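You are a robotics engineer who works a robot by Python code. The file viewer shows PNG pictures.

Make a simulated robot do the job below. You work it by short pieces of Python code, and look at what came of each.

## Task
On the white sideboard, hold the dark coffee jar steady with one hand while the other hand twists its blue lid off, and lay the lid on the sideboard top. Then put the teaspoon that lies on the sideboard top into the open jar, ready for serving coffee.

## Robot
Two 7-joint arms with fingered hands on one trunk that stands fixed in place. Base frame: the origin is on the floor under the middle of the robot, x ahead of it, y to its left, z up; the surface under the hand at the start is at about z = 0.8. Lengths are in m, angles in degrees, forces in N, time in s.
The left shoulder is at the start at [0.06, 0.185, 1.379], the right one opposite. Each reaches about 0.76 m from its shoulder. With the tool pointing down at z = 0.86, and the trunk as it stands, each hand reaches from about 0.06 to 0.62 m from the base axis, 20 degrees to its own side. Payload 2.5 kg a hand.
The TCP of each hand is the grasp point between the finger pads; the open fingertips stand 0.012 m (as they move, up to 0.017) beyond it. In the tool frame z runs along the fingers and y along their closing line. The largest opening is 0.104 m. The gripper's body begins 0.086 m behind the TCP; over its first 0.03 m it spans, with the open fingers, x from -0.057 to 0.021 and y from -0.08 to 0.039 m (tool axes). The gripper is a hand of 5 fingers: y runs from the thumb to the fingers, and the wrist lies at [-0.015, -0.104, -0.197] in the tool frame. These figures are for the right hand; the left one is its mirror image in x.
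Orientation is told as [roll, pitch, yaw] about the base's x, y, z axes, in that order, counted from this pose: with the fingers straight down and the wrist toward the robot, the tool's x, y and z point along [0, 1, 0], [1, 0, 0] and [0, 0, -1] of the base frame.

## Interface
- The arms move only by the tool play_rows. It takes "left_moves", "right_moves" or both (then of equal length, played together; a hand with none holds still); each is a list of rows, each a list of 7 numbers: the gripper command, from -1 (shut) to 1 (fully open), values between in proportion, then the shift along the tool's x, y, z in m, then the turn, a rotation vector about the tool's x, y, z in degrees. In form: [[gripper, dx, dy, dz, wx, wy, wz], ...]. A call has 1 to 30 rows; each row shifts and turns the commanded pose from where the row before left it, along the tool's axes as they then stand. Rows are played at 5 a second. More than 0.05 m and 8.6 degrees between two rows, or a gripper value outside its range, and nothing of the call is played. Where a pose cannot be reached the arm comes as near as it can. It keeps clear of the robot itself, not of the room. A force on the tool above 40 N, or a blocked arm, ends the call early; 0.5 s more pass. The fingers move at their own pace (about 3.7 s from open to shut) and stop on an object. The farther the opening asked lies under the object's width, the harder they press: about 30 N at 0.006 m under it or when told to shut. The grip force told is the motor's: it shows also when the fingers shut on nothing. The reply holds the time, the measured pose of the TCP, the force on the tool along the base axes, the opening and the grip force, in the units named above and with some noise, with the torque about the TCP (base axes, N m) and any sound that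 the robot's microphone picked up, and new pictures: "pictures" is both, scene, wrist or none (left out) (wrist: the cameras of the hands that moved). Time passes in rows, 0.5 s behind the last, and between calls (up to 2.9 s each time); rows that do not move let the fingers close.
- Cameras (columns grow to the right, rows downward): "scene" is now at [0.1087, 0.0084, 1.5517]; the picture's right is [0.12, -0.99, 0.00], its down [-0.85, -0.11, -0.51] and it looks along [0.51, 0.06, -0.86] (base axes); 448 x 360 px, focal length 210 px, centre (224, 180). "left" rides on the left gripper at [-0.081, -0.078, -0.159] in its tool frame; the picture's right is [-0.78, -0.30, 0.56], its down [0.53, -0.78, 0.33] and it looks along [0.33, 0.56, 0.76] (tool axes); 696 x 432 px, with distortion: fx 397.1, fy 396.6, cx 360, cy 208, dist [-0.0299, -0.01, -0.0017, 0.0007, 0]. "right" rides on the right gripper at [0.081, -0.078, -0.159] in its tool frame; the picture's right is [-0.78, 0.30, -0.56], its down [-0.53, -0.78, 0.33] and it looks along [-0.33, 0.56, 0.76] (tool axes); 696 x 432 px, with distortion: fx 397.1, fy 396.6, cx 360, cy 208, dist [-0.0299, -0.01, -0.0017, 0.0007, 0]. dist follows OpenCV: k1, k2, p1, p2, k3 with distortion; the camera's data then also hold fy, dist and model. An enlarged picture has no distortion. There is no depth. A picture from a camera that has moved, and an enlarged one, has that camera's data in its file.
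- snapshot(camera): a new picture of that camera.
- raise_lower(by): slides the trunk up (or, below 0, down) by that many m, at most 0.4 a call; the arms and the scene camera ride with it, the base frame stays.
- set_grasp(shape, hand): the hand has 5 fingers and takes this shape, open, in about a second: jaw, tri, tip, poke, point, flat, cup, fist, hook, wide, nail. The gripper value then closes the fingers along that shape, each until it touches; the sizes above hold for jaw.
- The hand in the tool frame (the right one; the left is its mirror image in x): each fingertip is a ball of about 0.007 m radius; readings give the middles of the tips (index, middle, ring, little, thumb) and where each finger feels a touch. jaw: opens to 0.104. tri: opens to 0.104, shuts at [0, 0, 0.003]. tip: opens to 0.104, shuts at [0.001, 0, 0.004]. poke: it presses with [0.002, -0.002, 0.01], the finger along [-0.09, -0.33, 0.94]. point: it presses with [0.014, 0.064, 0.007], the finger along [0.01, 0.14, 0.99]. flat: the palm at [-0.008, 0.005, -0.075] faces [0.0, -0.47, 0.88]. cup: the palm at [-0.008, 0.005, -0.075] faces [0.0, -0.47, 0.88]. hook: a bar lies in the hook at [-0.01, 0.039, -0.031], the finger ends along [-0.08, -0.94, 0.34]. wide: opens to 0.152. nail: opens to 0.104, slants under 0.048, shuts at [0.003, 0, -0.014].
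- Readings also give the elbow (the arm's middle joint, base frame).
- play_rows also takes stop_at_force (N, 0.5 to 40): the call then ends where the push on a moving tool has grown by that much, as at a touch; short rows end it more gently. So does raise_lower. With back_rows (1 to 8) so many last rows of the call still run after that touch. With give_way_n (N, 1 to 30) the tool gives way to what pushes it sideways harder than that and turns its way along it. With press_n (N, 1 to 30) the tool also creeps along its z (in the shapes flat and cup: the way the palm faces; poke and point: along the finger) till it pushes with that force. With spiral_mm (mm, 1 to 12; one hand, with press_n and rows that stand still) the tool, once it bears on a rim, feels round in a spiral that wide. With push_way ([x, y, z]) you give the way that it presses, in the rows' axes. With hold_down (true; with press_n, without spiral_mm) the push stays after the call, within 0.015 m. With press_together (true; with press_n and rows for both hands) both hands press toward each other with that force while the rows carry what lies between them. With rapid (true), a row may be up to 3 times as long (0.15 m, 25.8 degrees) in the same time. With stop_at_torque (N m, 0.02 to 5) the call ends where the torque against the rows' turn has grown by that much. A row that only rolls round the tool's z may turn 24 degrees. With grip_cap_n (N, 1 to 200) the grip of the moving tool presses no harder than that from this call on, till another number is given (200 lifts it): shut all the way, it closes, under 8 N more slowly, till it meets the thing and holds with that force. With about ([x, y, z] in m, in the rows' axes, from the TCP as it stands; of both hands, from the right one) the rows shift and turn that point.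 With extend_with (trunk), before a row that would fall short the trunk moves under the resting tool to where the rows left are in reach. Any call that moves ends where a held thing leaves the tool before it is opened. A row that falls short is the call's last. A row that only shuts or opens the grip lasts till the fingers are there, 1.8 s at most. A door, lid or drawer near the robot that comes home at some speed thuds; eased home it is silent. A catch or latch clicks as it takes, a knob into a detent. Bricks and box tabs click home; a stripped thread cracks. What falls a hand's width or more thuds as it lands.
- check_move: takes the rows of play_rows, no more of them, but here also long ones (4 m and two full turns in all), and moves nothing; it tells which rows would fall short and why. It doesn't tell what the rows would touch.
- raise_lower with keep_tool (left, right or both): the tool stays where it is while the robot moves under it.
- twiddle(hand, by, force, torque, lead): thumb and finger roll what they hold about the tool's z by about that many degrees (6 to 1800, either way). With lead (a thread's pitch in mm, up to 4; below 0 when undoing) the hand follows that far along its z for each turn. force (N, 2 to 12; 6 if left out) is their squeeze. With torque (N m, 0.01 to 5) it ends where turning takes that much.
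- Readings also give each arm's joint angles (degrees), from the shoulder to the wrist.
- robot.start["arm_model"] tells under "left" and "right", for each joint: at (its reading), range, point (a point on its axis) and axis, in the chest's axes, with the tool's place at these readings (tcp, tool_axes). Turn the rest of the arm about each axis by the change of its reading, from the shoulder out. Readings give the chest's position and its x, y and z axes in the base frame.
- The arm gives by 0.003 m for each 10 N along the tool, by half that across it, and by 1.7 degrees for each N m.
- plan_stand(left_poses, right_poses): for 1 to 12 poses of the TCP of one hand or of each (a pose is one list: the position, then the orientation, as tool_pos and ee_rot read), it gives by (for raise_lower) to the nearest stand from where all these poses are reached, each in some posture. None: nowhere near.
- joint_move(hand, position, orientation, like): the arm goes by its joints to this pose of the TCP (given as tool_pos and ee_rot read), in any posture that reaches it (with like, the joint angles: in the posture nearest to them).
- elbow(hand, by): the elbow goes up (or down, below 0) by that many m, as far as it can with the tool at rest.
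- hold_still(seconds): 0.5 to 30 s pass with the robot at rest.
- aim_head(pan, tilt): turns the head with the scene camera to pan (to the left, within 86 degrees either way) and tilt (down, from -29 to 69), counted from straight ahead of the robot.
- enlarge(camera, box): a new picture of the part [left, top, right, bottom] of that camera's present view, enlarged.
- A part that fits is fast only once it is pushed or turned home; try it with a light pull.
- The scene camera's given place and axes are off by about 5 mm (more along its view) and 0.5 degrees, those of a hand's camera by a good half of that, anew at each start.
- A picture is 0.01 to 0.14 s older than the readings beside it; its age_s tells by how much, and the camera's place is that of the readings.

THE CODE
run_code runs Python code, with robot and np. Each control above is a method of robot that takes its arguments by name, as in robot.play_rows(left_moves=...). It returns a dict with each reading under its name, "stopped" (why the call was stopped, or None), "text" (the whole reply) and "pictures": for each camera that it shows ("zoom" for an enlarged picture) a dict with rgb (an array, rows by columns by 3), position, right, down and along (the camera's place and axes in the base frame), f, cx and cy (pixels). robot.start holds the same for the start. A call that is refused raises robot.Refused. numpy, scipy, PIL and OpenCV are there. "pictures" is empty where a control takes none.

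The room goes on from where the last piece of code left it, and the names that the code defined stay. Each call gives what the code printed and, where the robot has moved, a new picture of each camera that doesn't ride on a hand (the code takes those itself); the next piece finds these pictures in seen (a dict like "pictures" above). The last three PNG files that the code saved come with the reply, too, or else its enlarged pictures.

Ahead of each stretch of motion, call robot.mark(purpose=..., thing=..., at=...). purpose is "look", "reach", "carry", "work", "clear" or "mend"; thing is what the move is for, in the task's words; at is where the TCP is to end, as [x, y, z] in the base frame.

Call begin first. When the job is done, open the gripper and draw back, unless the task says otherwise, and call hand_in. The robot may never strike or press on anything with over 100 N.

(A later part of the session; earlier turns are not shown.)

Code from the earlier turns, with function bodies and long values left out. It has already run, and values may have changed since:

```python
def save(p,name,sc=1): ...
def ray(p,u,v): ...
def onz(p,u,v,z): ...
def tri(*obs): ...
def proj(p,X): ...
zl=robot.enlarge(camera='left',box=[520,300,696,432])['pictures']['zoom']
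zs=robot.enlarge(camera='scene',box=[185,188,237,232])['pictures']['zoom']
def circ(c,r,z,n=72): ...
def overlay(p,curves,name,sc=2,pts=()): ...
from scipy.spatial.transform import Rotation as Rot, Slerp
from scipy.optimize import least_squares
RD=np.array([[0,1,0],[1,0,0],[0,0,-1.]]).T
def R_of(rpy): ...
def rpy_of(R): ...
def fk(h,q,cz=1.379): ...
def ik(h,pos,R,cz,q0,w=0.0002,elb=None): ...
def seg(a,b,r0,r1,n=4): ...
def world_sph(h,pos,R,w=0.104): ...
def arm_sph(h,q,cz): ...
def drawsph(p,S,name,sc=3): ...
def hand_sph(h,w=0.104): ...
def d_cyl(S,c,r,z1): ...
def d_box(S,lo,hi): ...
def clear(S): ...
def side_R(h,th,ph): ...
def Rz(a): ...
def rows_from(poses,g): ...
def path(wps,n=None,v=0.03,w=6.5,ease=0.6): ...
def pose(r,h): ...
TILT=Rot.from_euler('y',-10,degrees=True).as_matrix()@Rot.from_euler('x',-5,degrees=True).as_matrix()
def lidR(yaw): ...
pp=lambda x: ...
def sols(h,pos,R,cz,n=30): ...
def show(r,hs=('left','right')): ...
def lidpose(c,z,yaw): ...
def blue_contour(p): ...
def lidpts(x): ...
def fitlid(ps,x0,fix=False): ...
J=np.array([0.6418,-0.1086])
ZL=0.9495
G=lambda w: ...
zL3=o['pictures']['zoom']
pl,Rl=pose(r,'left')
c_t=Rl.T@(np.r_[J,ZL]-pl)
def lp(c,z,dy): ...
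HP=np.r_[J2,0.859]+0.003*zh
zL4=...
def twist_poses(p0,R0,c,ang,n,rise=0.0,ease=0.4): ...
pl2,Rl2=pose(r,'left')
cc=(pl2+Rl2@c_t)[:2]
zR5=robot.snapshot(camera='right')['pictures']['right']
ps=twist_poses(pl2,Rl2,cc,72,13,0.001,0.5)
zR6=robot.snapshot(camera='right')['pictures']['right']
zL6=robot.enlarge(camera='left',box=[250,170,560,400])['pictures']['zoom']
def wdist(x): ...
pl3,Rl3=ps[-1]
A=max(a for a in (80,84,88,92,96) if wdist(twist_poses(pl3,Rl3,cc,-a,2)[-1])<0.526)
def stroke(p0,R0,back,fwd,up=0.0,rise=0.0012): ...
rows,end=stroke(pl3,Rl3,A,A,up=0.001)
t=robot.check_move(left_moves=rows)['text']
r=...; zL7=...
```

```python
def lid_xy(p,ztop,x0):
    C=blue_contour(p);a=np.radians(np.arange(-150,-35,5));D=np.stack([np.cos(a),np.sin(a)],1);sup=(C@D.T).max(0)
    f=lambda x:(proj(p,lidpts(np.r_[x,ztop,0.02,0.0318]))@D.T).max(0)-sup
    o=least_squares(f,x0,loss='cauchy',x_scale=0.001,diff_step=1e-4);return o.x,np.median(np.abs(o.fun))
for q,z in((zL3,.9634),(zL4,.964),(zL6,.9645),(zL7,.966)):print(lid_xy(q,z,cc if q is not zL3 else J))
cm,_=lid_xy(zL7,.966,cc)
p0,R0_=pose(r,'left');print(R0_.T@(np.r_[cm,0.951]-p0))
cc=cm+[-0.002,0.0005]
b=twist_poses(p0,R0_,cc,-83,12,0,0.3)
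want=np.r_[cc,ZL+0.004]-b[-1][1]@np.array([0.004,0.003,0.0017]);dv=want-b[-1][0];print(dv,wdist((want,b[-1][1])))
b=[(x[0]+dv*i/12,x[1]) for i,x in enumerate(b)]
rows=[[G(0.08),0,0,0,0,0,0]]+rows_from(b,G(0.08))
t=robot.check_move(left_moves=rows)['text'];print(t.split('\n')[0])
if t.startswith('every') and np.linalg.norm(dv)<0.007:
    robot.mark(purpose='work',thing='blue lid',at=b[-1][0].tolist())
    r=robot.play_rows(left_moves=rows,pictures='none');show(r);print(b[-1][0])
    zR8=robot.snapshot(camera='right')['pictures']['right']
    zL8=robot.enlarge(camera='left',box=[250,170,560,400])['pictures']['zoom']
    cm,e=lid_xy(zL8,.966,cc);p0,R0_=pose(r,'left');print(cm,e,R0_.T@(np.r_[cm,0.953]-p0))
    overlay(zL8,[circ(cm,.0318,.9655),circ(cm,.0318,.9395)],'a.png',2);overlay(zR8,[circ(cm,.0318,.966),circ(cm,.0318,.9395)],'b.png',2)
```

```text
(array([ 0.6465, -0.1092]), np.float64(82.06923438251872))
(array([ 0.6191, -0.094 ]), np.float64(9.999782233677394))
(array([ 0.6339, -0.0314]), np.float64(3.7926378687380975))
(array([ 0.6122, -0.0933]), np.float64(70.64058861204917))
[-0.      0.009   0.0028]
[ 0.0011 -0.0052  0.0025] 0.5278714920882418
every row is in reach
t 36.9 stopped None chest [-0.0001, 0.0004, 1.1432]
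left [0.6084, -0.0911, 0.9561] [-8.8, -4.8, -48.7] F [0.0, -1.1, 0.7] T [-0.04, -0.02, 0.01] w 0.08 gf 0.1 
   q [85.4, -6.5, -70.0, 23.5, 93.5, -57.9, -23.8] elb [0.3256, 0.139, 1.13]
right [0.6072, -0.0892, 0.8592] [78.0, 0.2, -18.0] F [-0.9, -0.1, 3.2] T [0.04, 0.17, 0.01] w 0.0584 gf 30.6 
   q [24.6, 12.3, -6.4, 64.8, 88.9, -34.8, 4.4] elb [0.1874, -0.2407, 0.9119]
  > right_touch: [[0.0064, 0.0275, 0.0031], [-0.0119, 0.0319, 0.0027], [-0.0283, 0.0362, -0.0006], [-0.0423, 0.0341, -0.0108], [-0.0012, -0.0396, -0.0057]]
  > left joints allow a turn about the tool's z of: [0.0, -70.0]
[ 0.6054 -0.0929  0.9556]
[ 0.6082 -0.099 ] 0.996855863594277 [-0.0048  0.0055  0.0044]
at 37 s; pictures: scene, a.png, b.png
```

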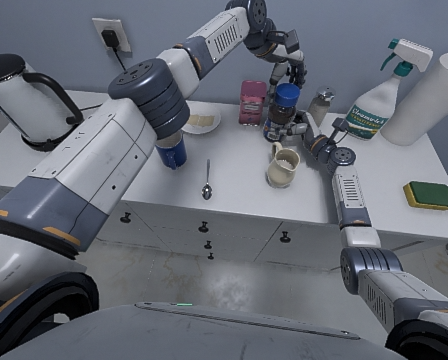

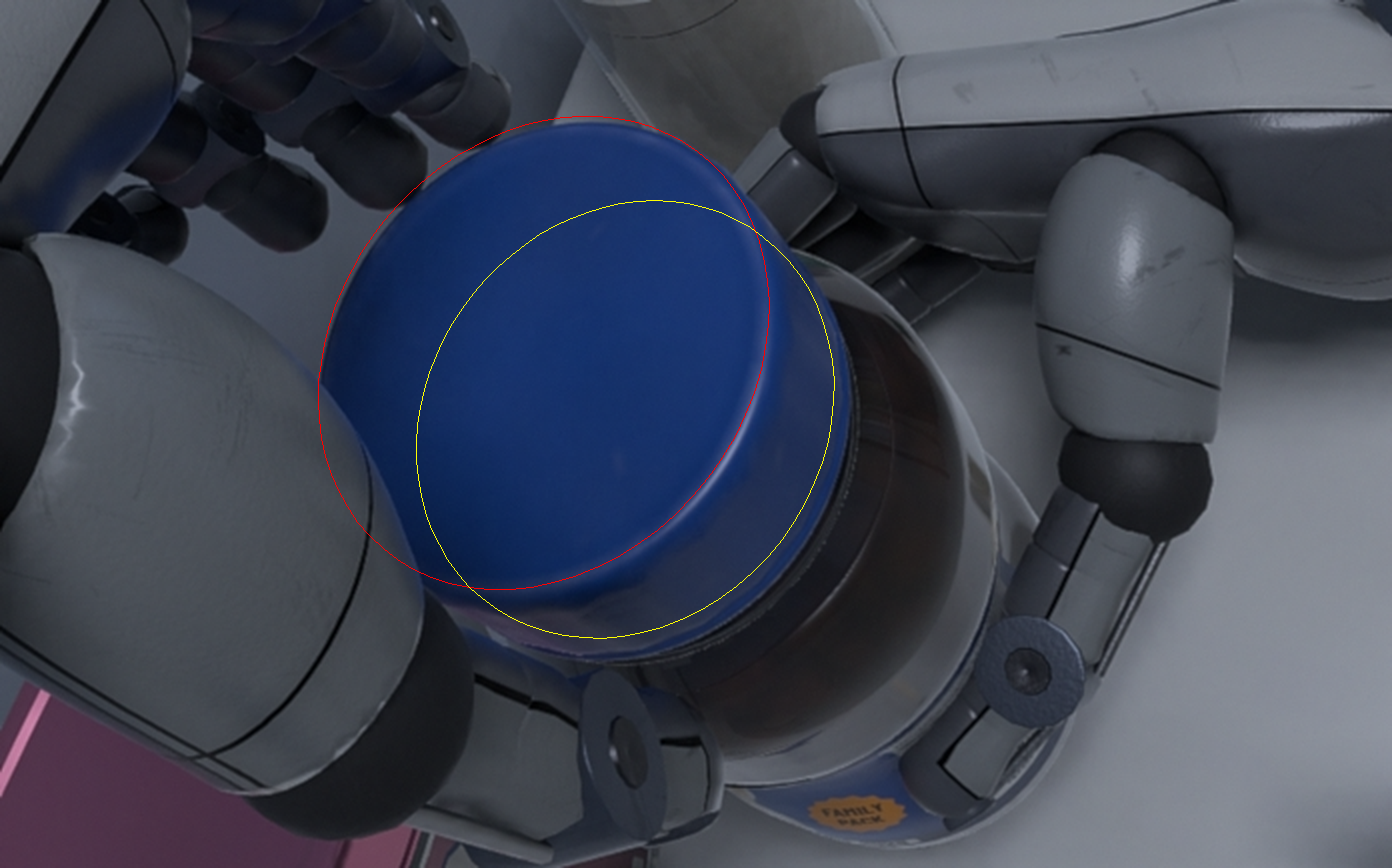

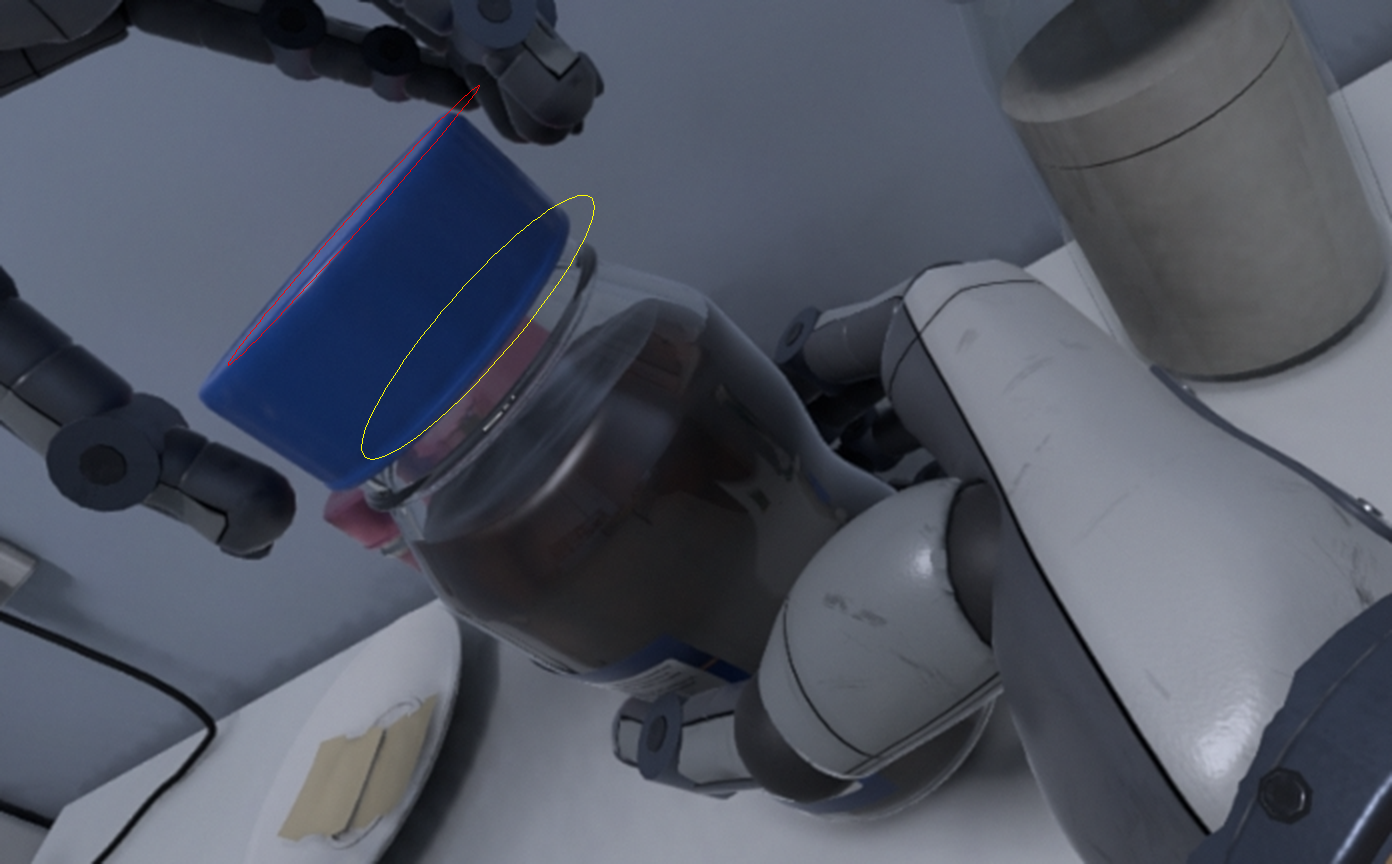

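```python
def dcurve(p,C,uv):
    q=proj(p,C);c=q.mean(0);out=[]
    for x in uv:
        d=np.linalg.norm(q-x,axis=1);i=d.argmin();t_=q[(i+1)%(len(q)-1)]-q[i-1 if i else -2];n=np.array([t_[1],-t_[0]]);n/=np.linalg.norm(n)
        if n@(q[i]-c)<0:n=-n
        out.append((x-q[i])@n)
    return np.array(out)
def manfit(p,top,bot,x0,sc=2):
    f=lambda x:np.r_[dcurve(p,circ(x,0.0312,x[2]-.0006,720),np.array(top)/sc),dcurve(p,circ(x,0.0318,x[2]-.0265,720),np.array(bot)/sc)]
    o=least_squares(f,x0,x_scale=.001,diff_step=1e-4);return o.x,o.fun.round(1)
a3=manfit(zL3,[(530,154),(400,188),(310,280),(660,200)],[(785,430),(745,570),(690,635)],np.r_[J,.963]);print(a3,Rl.T@(a3[0]-pl))
a8=manfit(zL8,[(590,123),(420,192),(320,385),(720,170)],[(850,400),(803,540),(700,633),(600,657)],np.r_[cm,.966]);print(a8,R0_.T@(a8[0]-p0))
print(R0_.T@(zL8['position']-p0))
print(manfit(zR8,[(450,112),(200,395),(320,235)],[(569,222),(335,489),(480,375)],np.r_[cm,.966]))
print(manfit(zR5,[(445,124),(204,398),(320,243)],[(564,228),(338,491),(480,378)],np.r_[cm,.966]))
print(fk('left',r['left_joint angles'],1.1437)[0],r['left_fingertips'])
```

```text
(array([ 0.6391, -0.1097,  0.9683]), array([-1.5,  1.3, -0.6,  1.4, -1. , -0.1,  0.5])) [-0.0009  0.0016 -0.0167]
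(array([ 0.6043, -0.097 ,  0.9703]), array([-0.8,  0.1,  0.3,  0.4,  1. , -0.9, -0.2,  0.3])) [-0.0091  0.0029 -0.0128]
[-0.0816 -0.0777 -0.1589]
(array([ 0.6008, -0.0966,  0.9676]), array([ 0.8,  1.5,  2.7, -0.2, -0.2, -0.1]))
(array([ 0.6017, -0.0936,  0.9648]), array([-0.1,  2.1,  3.4, -0.4, -0.8,  0.8]))
[ 0.6082 -0.0921  0.9561] [[-0.0061, 0.0475, 0.0038], [0.0112, 0.047, 0.0037], [0.0276, 0.0475, 0.0007], [0.0434, 0.0489, -0.014], [0.0007, -0.0477, 0.003]]
at 37 s; pictures: none, as the robot has not moved
```

```python
p0,R0_=pose(r,'left')
cc=(p0+R0_@np.array([-0.007,-0.0007,0.003]))[:2];print(cc)
CT=np.array([0.001,-0.0005,0.003])
Rn=lidR(-49.5);pn=np.r_[cc,0]-Rn@CT;pn[2]=p0[2]-0.0005;print(pn-p0,wdist((pn,Rn)))
a=path([(p0,R0_),(pn,Rn)],n=2)
f=twist_poses(pn,Rn,cc,84,12,0.0018,0.35);print(wdist(f[-1]))
rows=rows_from(a,G(0.074))+[[G(0.046),0,0,0,0,0,0]]+rows_from(f,G(0.046))
t=robot.check_move(left_moves=rows)['text'];print(t.split('\n')[0])
def look():
    global zRn,zLn
    zRn=robot.snapshot(camera='right')['pictures']['right'];save(zRn,'b.png',2)
    zLn=robot.enlarge(camera='left',box=[250,170,560,400])['pictures']['zoom'];save(zLn,'a.png',2)
if t.startswith('every'):
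    robot.mark(purpose='work',thing='blue lid',at=f[-1][0].tolist())
    r=robot.play_rows(left_moves=rows,pictures='none');show(r);print(f[-1][0]);look()
```

```text
[ 0.6025 -0.0956]
[-0.0061 -0.0049 -0.0005] 0.5243924524057555
0.519494295643691
every row is in reach
t 41.2 stopped None chest [0.0001, 0.0004, 1.1439]
left [0.6011, -0.0961, 0.9552] [-9.8, -4.4, 35.6] F [-3.8, 1.3, -0.9] T [0.02, 0.07, -0.03] w 0.0509 gf 24.1 
   q [91.1, -21.1, -95.3, 32.2, 53.4, -79.6, 96.3] elb [0.3045, 0.0694, 1.1469]
right [0.6077, -0.089, 0.8588] [78.0, 0.3, -18.0] F [4.7, -1.7, 2.5] T [0.09, 0.19, 0.11] w 0.0586 gf 29.6 
   q [24.8, 12.3, -6.3, 64.3, 89.2, -34.9, 4.0] elb [0.1882, -0.2417, 0.9115]
  > left_touch: [[-0.005, 0.0331, 0.0039], [0.0097, 0.0315, 0.0045], -, -, [-0.0003, -0.031, 0.0041]]
  > right_touch: [[0.0061, 0.0278, 0.0028], [-0.012, 0.0324, 0.0037], [-0.0281, 0.0349, -0.0012], [-0.0424, 0.0317, -0.0113], [0.0003, -0.0388, -0.0048]]
  > left joints allow a turn about the tool's z of: [110.0, 0.0]
[ 0.603  -0.0958  0.9574]
at 41 s; pictures: scene, b.png, a.png
```

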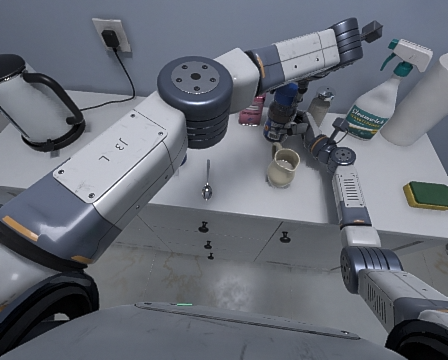

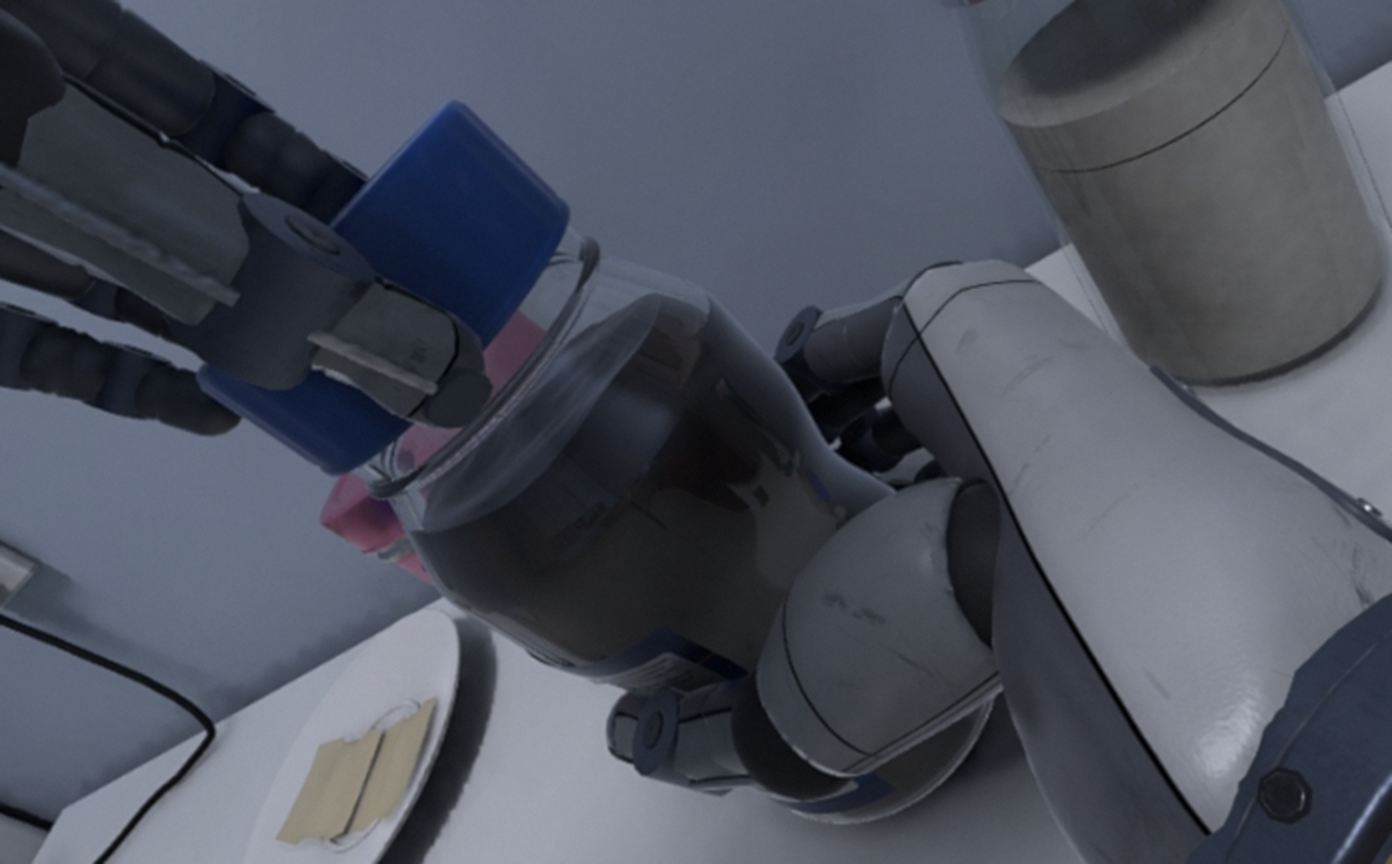

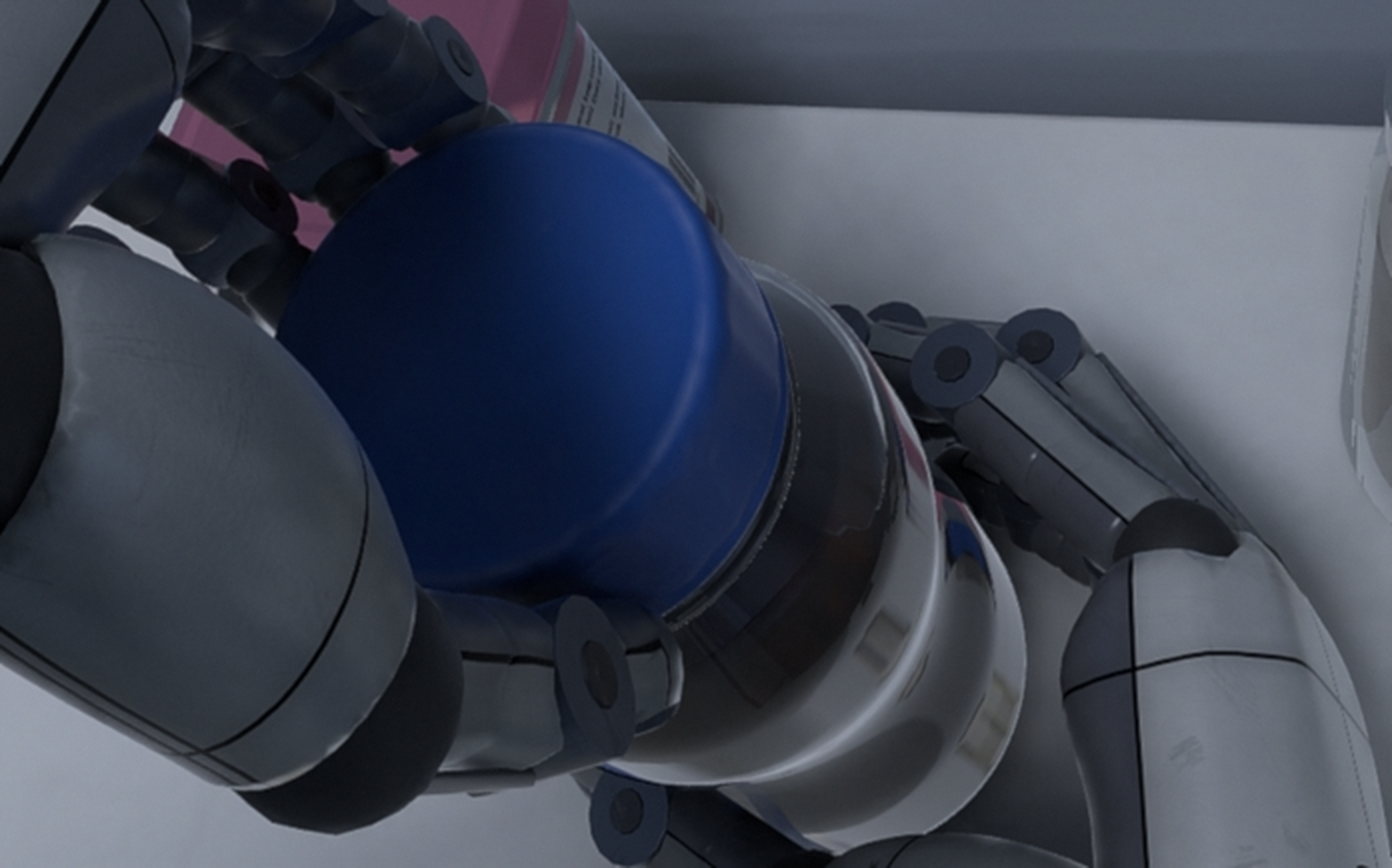

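```python
p0,R0_=f[-1]
cc=(p0+R0_@np.array([0.001,0.001,0.003]))[:2]+[-0.0022,0.0];print(cc)
rows,end=stroke(p0,R0_,84,84,up=0.0,rise=0.0018)
rows=[[G(0.046) if x[0]<0.1 else x[0]]+x[1:] for x in rows]
t=robot.check_move(left_moves=rows)['text'];print(t.split('\n')[0])
if t.startswith('every'):
    robot.mark(purpose='work',thing='blue lid',at=end[0].tolist())
    r=robot.play_rows(left_moves=rows,pictures='none');show(r);print(end[0]);look()
```

```text
[ 0.6015 -0.0947]
every row is in reach
t 49.0 stopped None chest [0.0001, 0.0005, 1.1439]
left [0.6031, -0.0962, 0.9588] [-9.9, -4.7, 35.6] F [-4.1, 0.8, -0.4] T [-0.02, 0.04, 0.0] w 0.0507 gf 24.9 
   q [90.8, -21.5, -93.9, 31.3, 51.9, -79.8, 95.7] elb [0.3031, 0.0663, 1.1448]
right [0.6084, -0.088, 0.8603] [78.0, -0.1, -18.0] F [4.2, -1.8, 1.2] T [-0.04, 0.04, 0.04] w 0.058 gf 29.8 
   q [24.7, 12.2, -6.3, 64.4, 89.4, -34.8, 3.6] elb [0.1882, -0.2392, 0.9139]
  > left_touch: [[-0.0064, 0.0316, 0.0045], [0.0099, 0.0302, 0.0036], -, -, [0.0001, -0.0319, 0.0023]]
  > right_touch: [[0.0052, 0.0285, 0.003], [-0.0115, 0.0317, 0.0022], [-0.027, 0.0352, -0.0015], [-0.0417, 0.0319, -0.0113], [-0.0007, -0.0394, -0.0047]]
  > left joints allow a turn about the tool's z of: [110.0, 0.0]
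[ 0.603  -0.0958  0.9592]
at 49 s; pictures: scene, b.png, a.png
```

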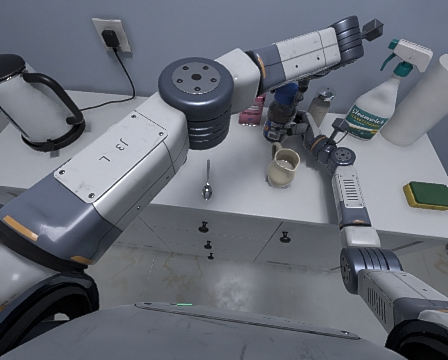

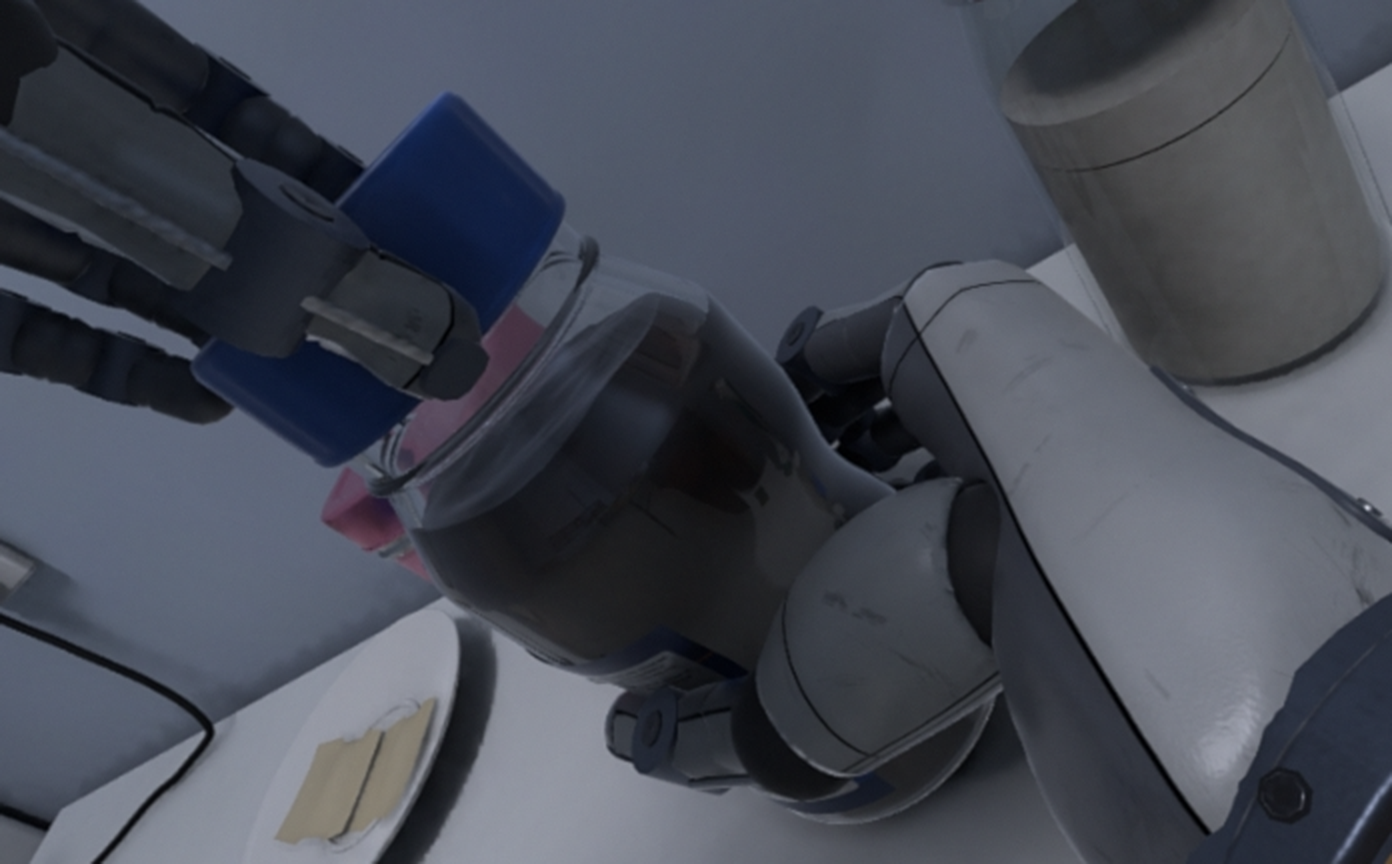

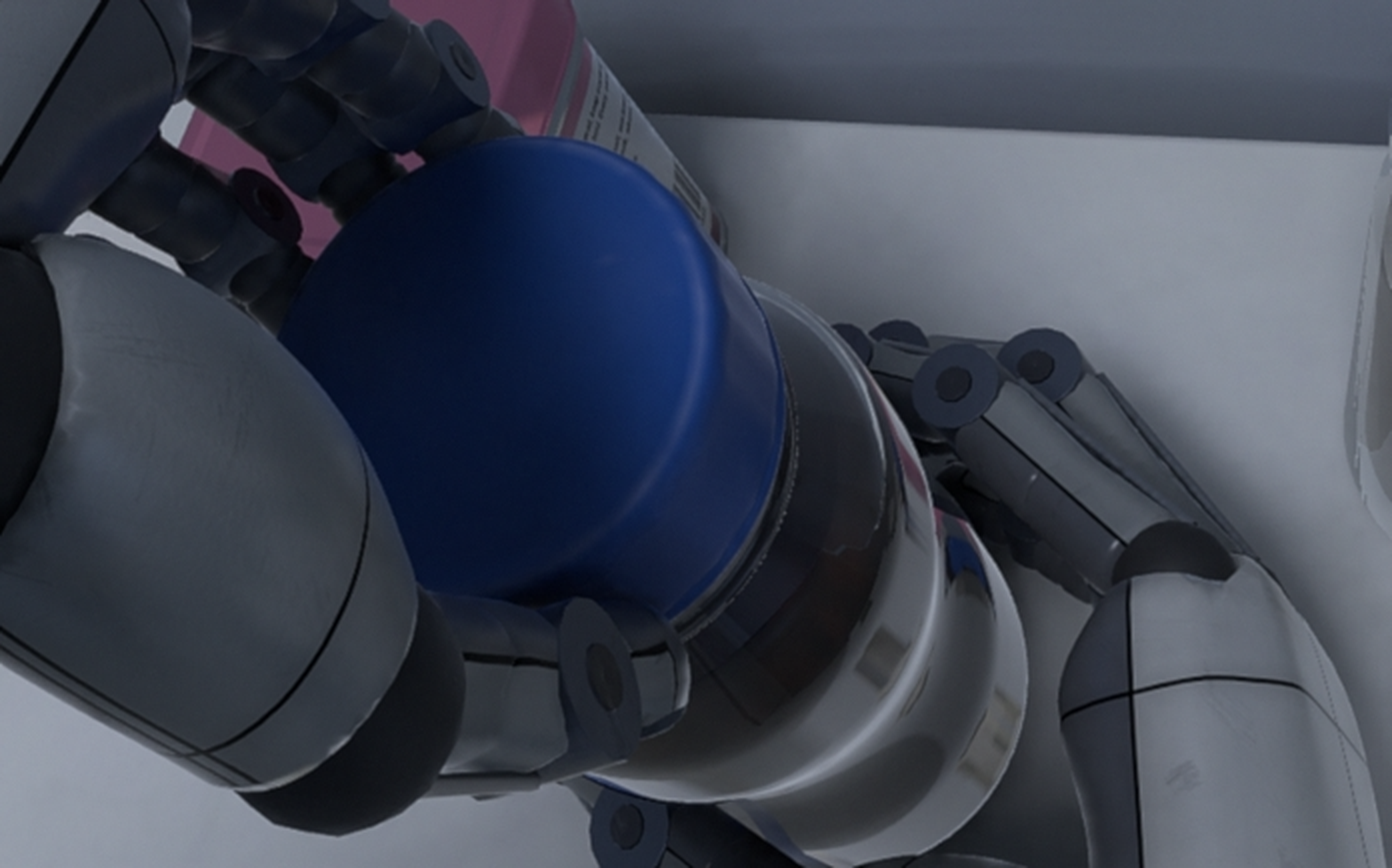

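```python
p0,R0_=end
def lift_rows(p0,R0_):
    zs=np.cumsum([0,.0015,.0015,.0015,.002,.002,.003,.005,.005,.005,.005])
    ps=[(p0+[-0.002*min(i,3)/3,0.0005*min(i,3)/3,z],R0_) for i,z in enumerate(zs)]
    return rows_from(ps,G(0.046)),ps[-1]
rows,e2=lift_rows(p0,R0_)
t=robot.check_move(left_moves=rows)['text'];print(t.split('\n')[0])
robot.mark(purpose='work',thing='blue lid',at=e2[0].tolist())
r=robot.play_rows(left_moves=rows,stop_at_force=5,pictures='none');show(r);look()
```

```text
every row is in reach
t 51.5 stopped None chest [0.0, 0.0005, 1.1439]
left [0.6025, -0.0956, 0.9892] [-9.9, -4.8, 35.6] F [-0.6, 0.1, -0.5] T [0.02, 0.0, -0.01] w 0.0509 gf 25.0 
   q [94.3, -21.0, -91.4, 32.0, 52.7, -82.6, 93.7] elb [0.3052, 0.0697, 1.1646]
right [0.606, -0.0891, 0.8589] [78.0, -0.2, -18.0] F [1.0, -0.7, 1.8] T [-0.03, -0.05, -0.01] w 0.0575 gf 30.1 
   q [24.5, 12.2, -6.2, 64.6, 89.4, -34.7, 3.4] elb [0.1882, -0.2392, 0.9139]
  > left_touch: [[-0.0062, 0.0328, 0.0037], [0.0088, 0.0311, 0.0038], -, -, [-0.0004, -0.0323, 0.0041]]
  > right_touch: [[0.0051, 0.0282, 0.0026], [-0.0123, 0.0318, 0.0038], [-0.0269, 0.0345, -0.0008], [-0.042, 0.0321, -0.0122], [-0.0012, -0.039, -0.0052]]
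  > left joints allow a turn about the tool's z of: [110.0, 0.0]
at 51 s; pictures: scene, b.png, a.png
```

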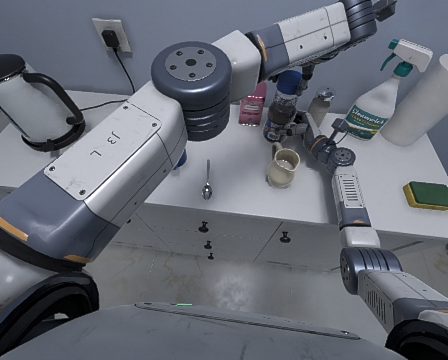

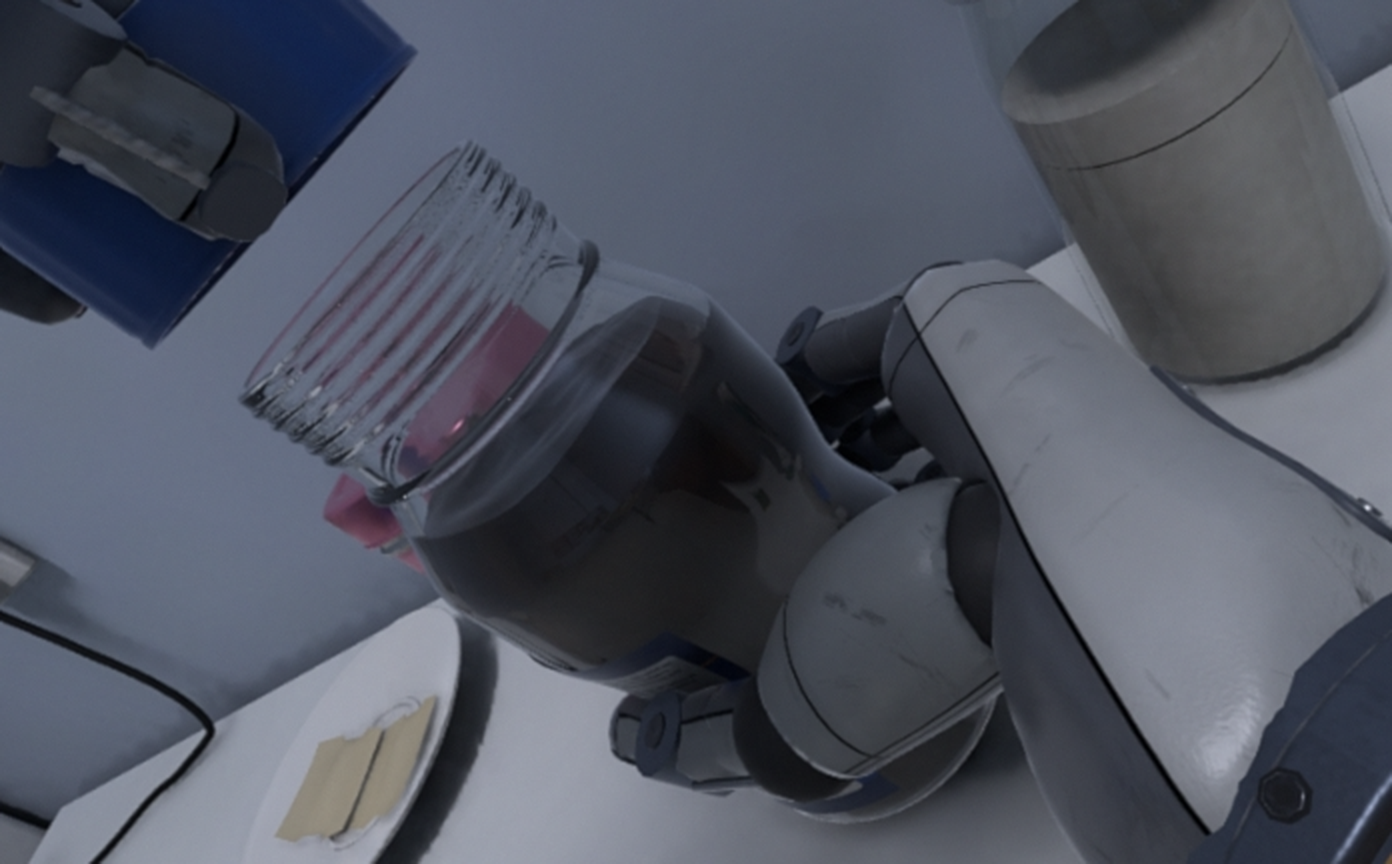

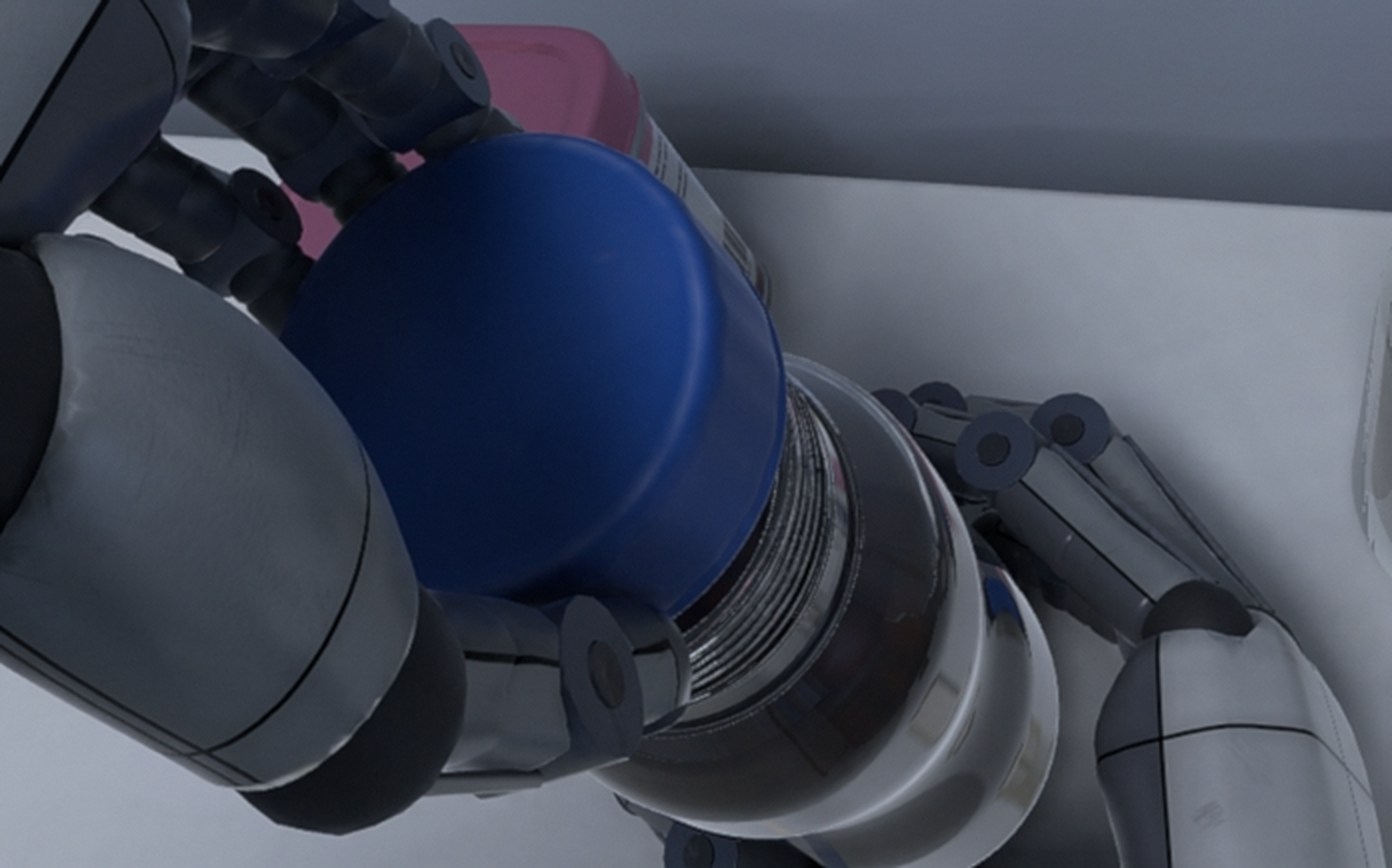

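```python
JC=np.array([0.602,-0.095]);ZT=0.796
p0,R0_=pose(r,'left')
TILT2=Rot.from_euler('y',-10,degrees=True).as_matrix()@Rot.from_euler('x',-3,degrees=True).as_matrix()
RP=Rz(-55)@RD@TILT2;LP=np.array([0.55,0.025,0.826])
Rm=lambda a:Rz(a)@RD@TILT
ps=path([(p0,R0_),(np.array([0.578,-0.04,0.994]),Rm(8)),(np.array([0.555,0.015,0.955]),Rm(-22)),(LP,RP)],n=16)
SR=world_sph('right',*pose(r,'right'),0.07)
def dss(A,B):return float((np.linalg.norm(A[:,None,:3]-B[None,:,:3],axis=2)-A[:,None,3]-B[None,:,3]).min())
lidS=np.array([[0.027*np.cos(a),0.027*np.sin(a),-0.012,0.005] for a in np.linspace(0,6.28,16)])
for p_,R_ in ps:
    S=np.vstack([world_sph('left',p_,R_,0.075),lidS+np.r_[p_,0]]);c=clear(S)
    print(p_,{k:v for k,v in c.items() if v<0.05},round(min(d_cyl(S,JC,0.041,0.92).min(),d_cyl(S,JC,0.032,0.962).min()),3),round(dss(S,SR),3))
rows=rows_from(ps,G(0.046));print(np.linalg.norm(np.array(rows)[:,4:],axis=1).max())
print(robot.check_move(left_moves=rows)['text'].split('\n')[0])
```

```text
[ 0.6025 -0.0956  0.9892] {} 0.01 0.083
[ 0.5997 -0.0894  0.9906] {} 0.012 0.087
[ 0.5959 -0.0808  0.992 ] {} 0.013 0.093
[ 0.5912 -0.0704  0.9932] {} 0.014 0.099
[ 0.586  -0.0585  0.9938] {} 0.015 0.103
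[ 0.5805 -0.0458  0.994 ] {} 0.015 0.106
[ 0.5746 -0.0319  0.993 ] {} 0.017 0.109
[ 0.5679 -0.0159  0.987 ] {} 0.025 0.108
[ 0.5615 -0.0004  0.9765] {} 0.039 0.104
[0.5567 0.0112 0.9634] {} 0.048 0.098
[0.5543 0.0164 0.9491] {'tin': 0.04} 0.048 0.09
[0.5528 0.0195 0.93  ] {'tin': 0.029} 0.041 0.078
[0.5516 0.0219 0.9072] {'tin': 0.017} 0.036 0.068
[0.5507 0.0236 0.8832] {'tin': 0.007} 0.033 0.055
[0.5503 0.0245 0.8604] {'tin': 0.006, 'top': 0.047} 0.032 0.048
[0.55   0.0249 0.8407] {'tin': 0.006, 'top': 0.028} 0.031 0.043
[0.55  0.025 0.826] {'tin': 0.007, 'top': 0.013} 0.03 0.042
7.297927112701765
every row is in reach
at 51 s; pictures: scene
```

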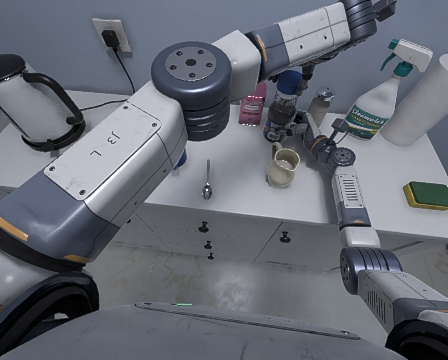

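```python
LP=np.array([0.528,0.018,0.826])
ps=path([(p0,R0_),(np.array([0.568,-0.042,0.994]),Rm(8)),(np.array([0.535,0.010,0.955]),Rm(-22)),(LP,RP)],n=16)
mn={}
for p_,R_ in ps:
    S=np.vstack([world_sph('left',p_,R_,0.08),lidS+np.r_[p_,0]]);c=clear(S);c['rh']=dss(S,SR)
    for k,v in c.items():mn[k]=min(mn.get(k,9),v)
print(mn)
rows=rows_from(ps,G(0.046));t=robot.check_move(left_moves=rows)['text'].split('\n')[0];print(t)
if t.startswith('every') and min(mn.values())>0.011:
    robot.mark(purpose='carry',thing='blue lid',at=[0.528,0.018,0.812])
    r=robot.play_rows(left_moves=rows,pictures='none');show(r,['left'])
    if r['stopped'] is None:
        rows=rows_from([(LP-[0,0,z],RP) for z in np.cumsum([0,.004,.003]+[.002]*8)],G(0.046))
        r=robot.play_rows(left_moves=rows,stop_at_force=2.5,pictures='none');show(r,['left'])
    L9=robot.snapshot(camera='left')['pictures']['left'];save(L9,'a.png',2)
    z9=robot.enlarge(camera='scene',box=[190,90,320,200])['pictures']['zoom'];save(z9,'b.png',3)
```

```text
{'shaker': 0.095, 'tin': 0.027, 'jug': 0.062, 'spray': 0.146, 'towel': 0.277, 'mug': 0.07, 'mug2': 0.163, 'plate': 0.073, 'wall': 0.086, 'top': 0.013, 'rh': 0.03296063688561327}
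every row is in reach
t 55.1 stopped None chest [-0.0001, 0.0003, 1.1446]
left [0.5276, 0.0173, 0.8263] [-10.1, -3.3, -54.2] F [-0.8, 1.1, 0.0] T [0.01, 0.02, 0.0] w 0.0511 gf 24.7 
   q [71.4, 27.5, -86.8, 67.8, 101.0, -42.9, -22.5] elb [0.2965, 0.2928, 1.0659]
  > left_touch: [[-0.0055, 0.0318, 0.0042], [0.0096, 0.0302, 0.0042], -, -, [0.0003, -0.0325, 0.0033]]
  > right_touch: [[0.005, 0.0274, 0.0029], [-0.0113, 0.0316, 0.0034], [-0.0267, 0.0349, -0.0013], [-0.042, 0.0331, -0.012], [-0.0011, -0.0387, -0.005]]
  > left joints allow a turn about the tool's z of: [30.0, -10.0]
t 56.9 stopped stopped in row 6 (left hand): the force on the tool changed by as much as was asked; the commanded pose now lies on the row's line, as far along as the tool got chest [0.0001, 0.0002, 1.1445]
left [0.5282, 0.0168, 0.8145] [-9.9, -3.3, -54.6] F [0.4, -0.6, -0.2] T [-0.01, -0.01, 0.0] w 0.0511 gf 25.0 
   q [69.9, 26.7, -86.4, 66.1, 101.1, -42.5, -24.6] elb [0.2928, 0.2884, 1.0555]
  > left_touch: [[-0.006, 0.0315, 0.0036], [0.0085, 0.0317, 0.0042], -, -, [0.0002, -0.0324, 0.004]]
  > right_touch: [[0.006, 0.028, 0.0026], [-0.0122, 0.0327, 0.0025], [-0.0282, 0.0355, -0.0005], [-0.042, 0.0328, -0.0121], [-0.0013, -0.0391, -0.0062]]
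  > left joints allow a turn about the tool's z of: [30.0, -10.0]
  > stopped in row 6 (left hand): the force on the tool changed by as much as was asked; the commanded pose now lies on the row's line, as far along as the tool got
at 57 s; pictures: scene, a.png, b.png
```

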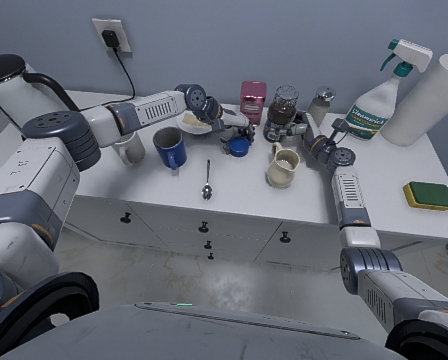

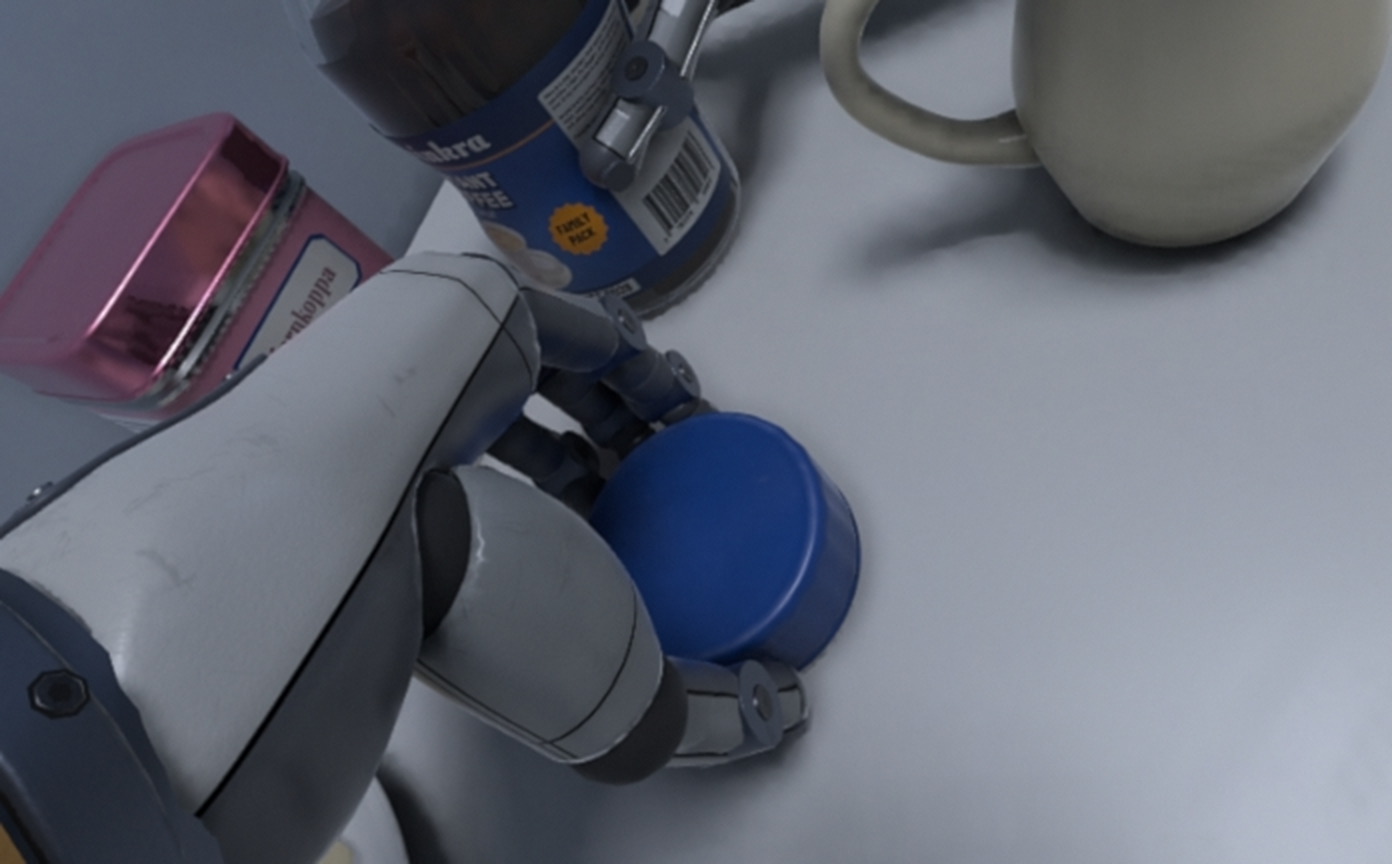

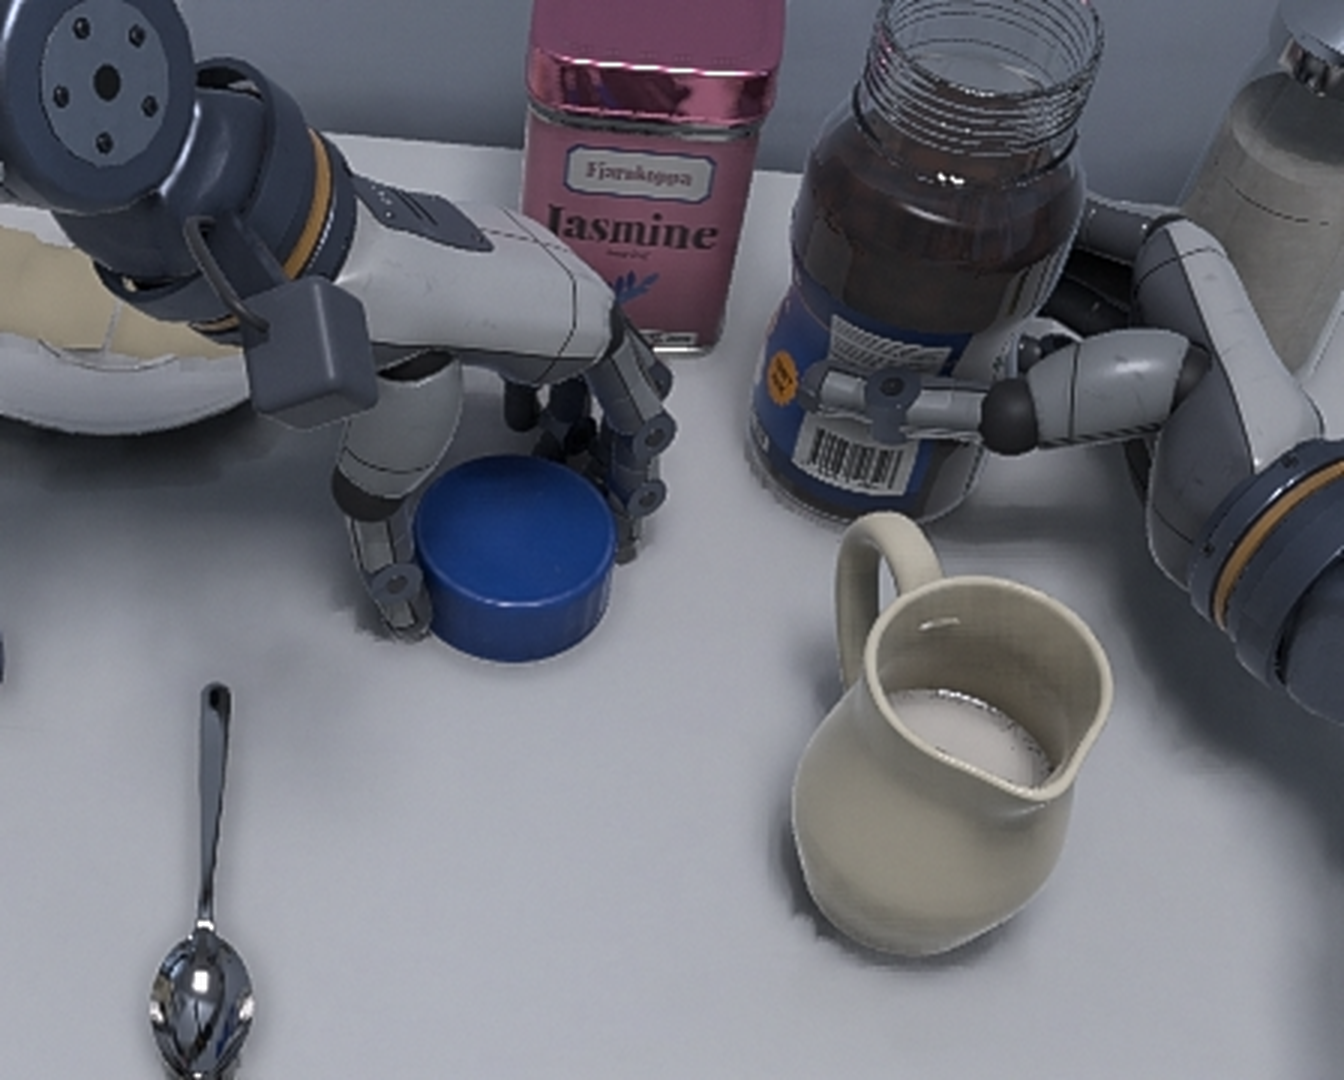

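```python
ZT=0.798
zs2=robot.enlarge(camera='scene',box=[145,120,245,205])['pictures']['zoom']
p0,R0_=pose(r,'left')
print('lid by hand',p0+R0_@[0.001,0,0.003],'by scene',onz(z9,516/3,530/3,ZT+.0265))
print('spoon end',onz(z9,216/3,683/3,ZT+.002),onz(zs,693/3,158/3,ZT+.002),onz(zl,731/2,101/2,ZT+.002))
print('neck',tri((z9,204/3,930/3),(zs,678/3,688/3),(zl,1183/2,595/2)),'end',tri((z9,216/3,683/3),(zs,693/3,158/3),(zl,731/2,101/2)))
print('neck',tri((z9,204/3,930/3),(zl,1183/2,595/2)),'end',tri((z9,216/3,683/3),(zl,731/2,101/2)))
print('width',np.linalg.norm(onz(zs,665/3,300/3,.803)-onz(zs,718/3,300/3,.803)),np.linalg.norm(onz(zs,579/3,830/3,.805)-onz(zs,772/3,830/3,.805)))
M=(0.469,0.2075)
overlay(zs2,[circ(M,0.041,0.893),circ(M,0.039,ZT)],'a.png',3)
overlay(zl,[circ(M,0.041,0.893),circ(M,0.039,ZT)],'b.png',2)
zh2=robot.enlarge(camera='scene',box=[170,75,270,165])['pictures']['zoom']
drawsph(zh2,world_sph('left',p0,R0_,0.064),'c.png')
```

```text
lid by hand [0.5287 0.0169 0.8114] by scene [0.5302 0.0141 0.8245]
spoon end [0.4786 0.1014 0.8   ] [0.4782 0.1029 0.8   ] [0.4798 0.107  0.8   ]
neck (array([0.3863, 0.0917, 0.8062]), [0.0025, 0.0013, 0.0031]) end (array([0.4812, 0.1043, 0.7947]), [0.0022, 0.0007, 0.0027])
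neck (array([0.3865, 0.0922, 0.8073]), [0.0027, 0.0027]) end (array([0.4812, 0.1045, 0.7952]), [0.0024, 0.0024])
width 0.008484568530821739 0.02913080141018615
at 57 s; pictures: a.png, b.png, c.png
```

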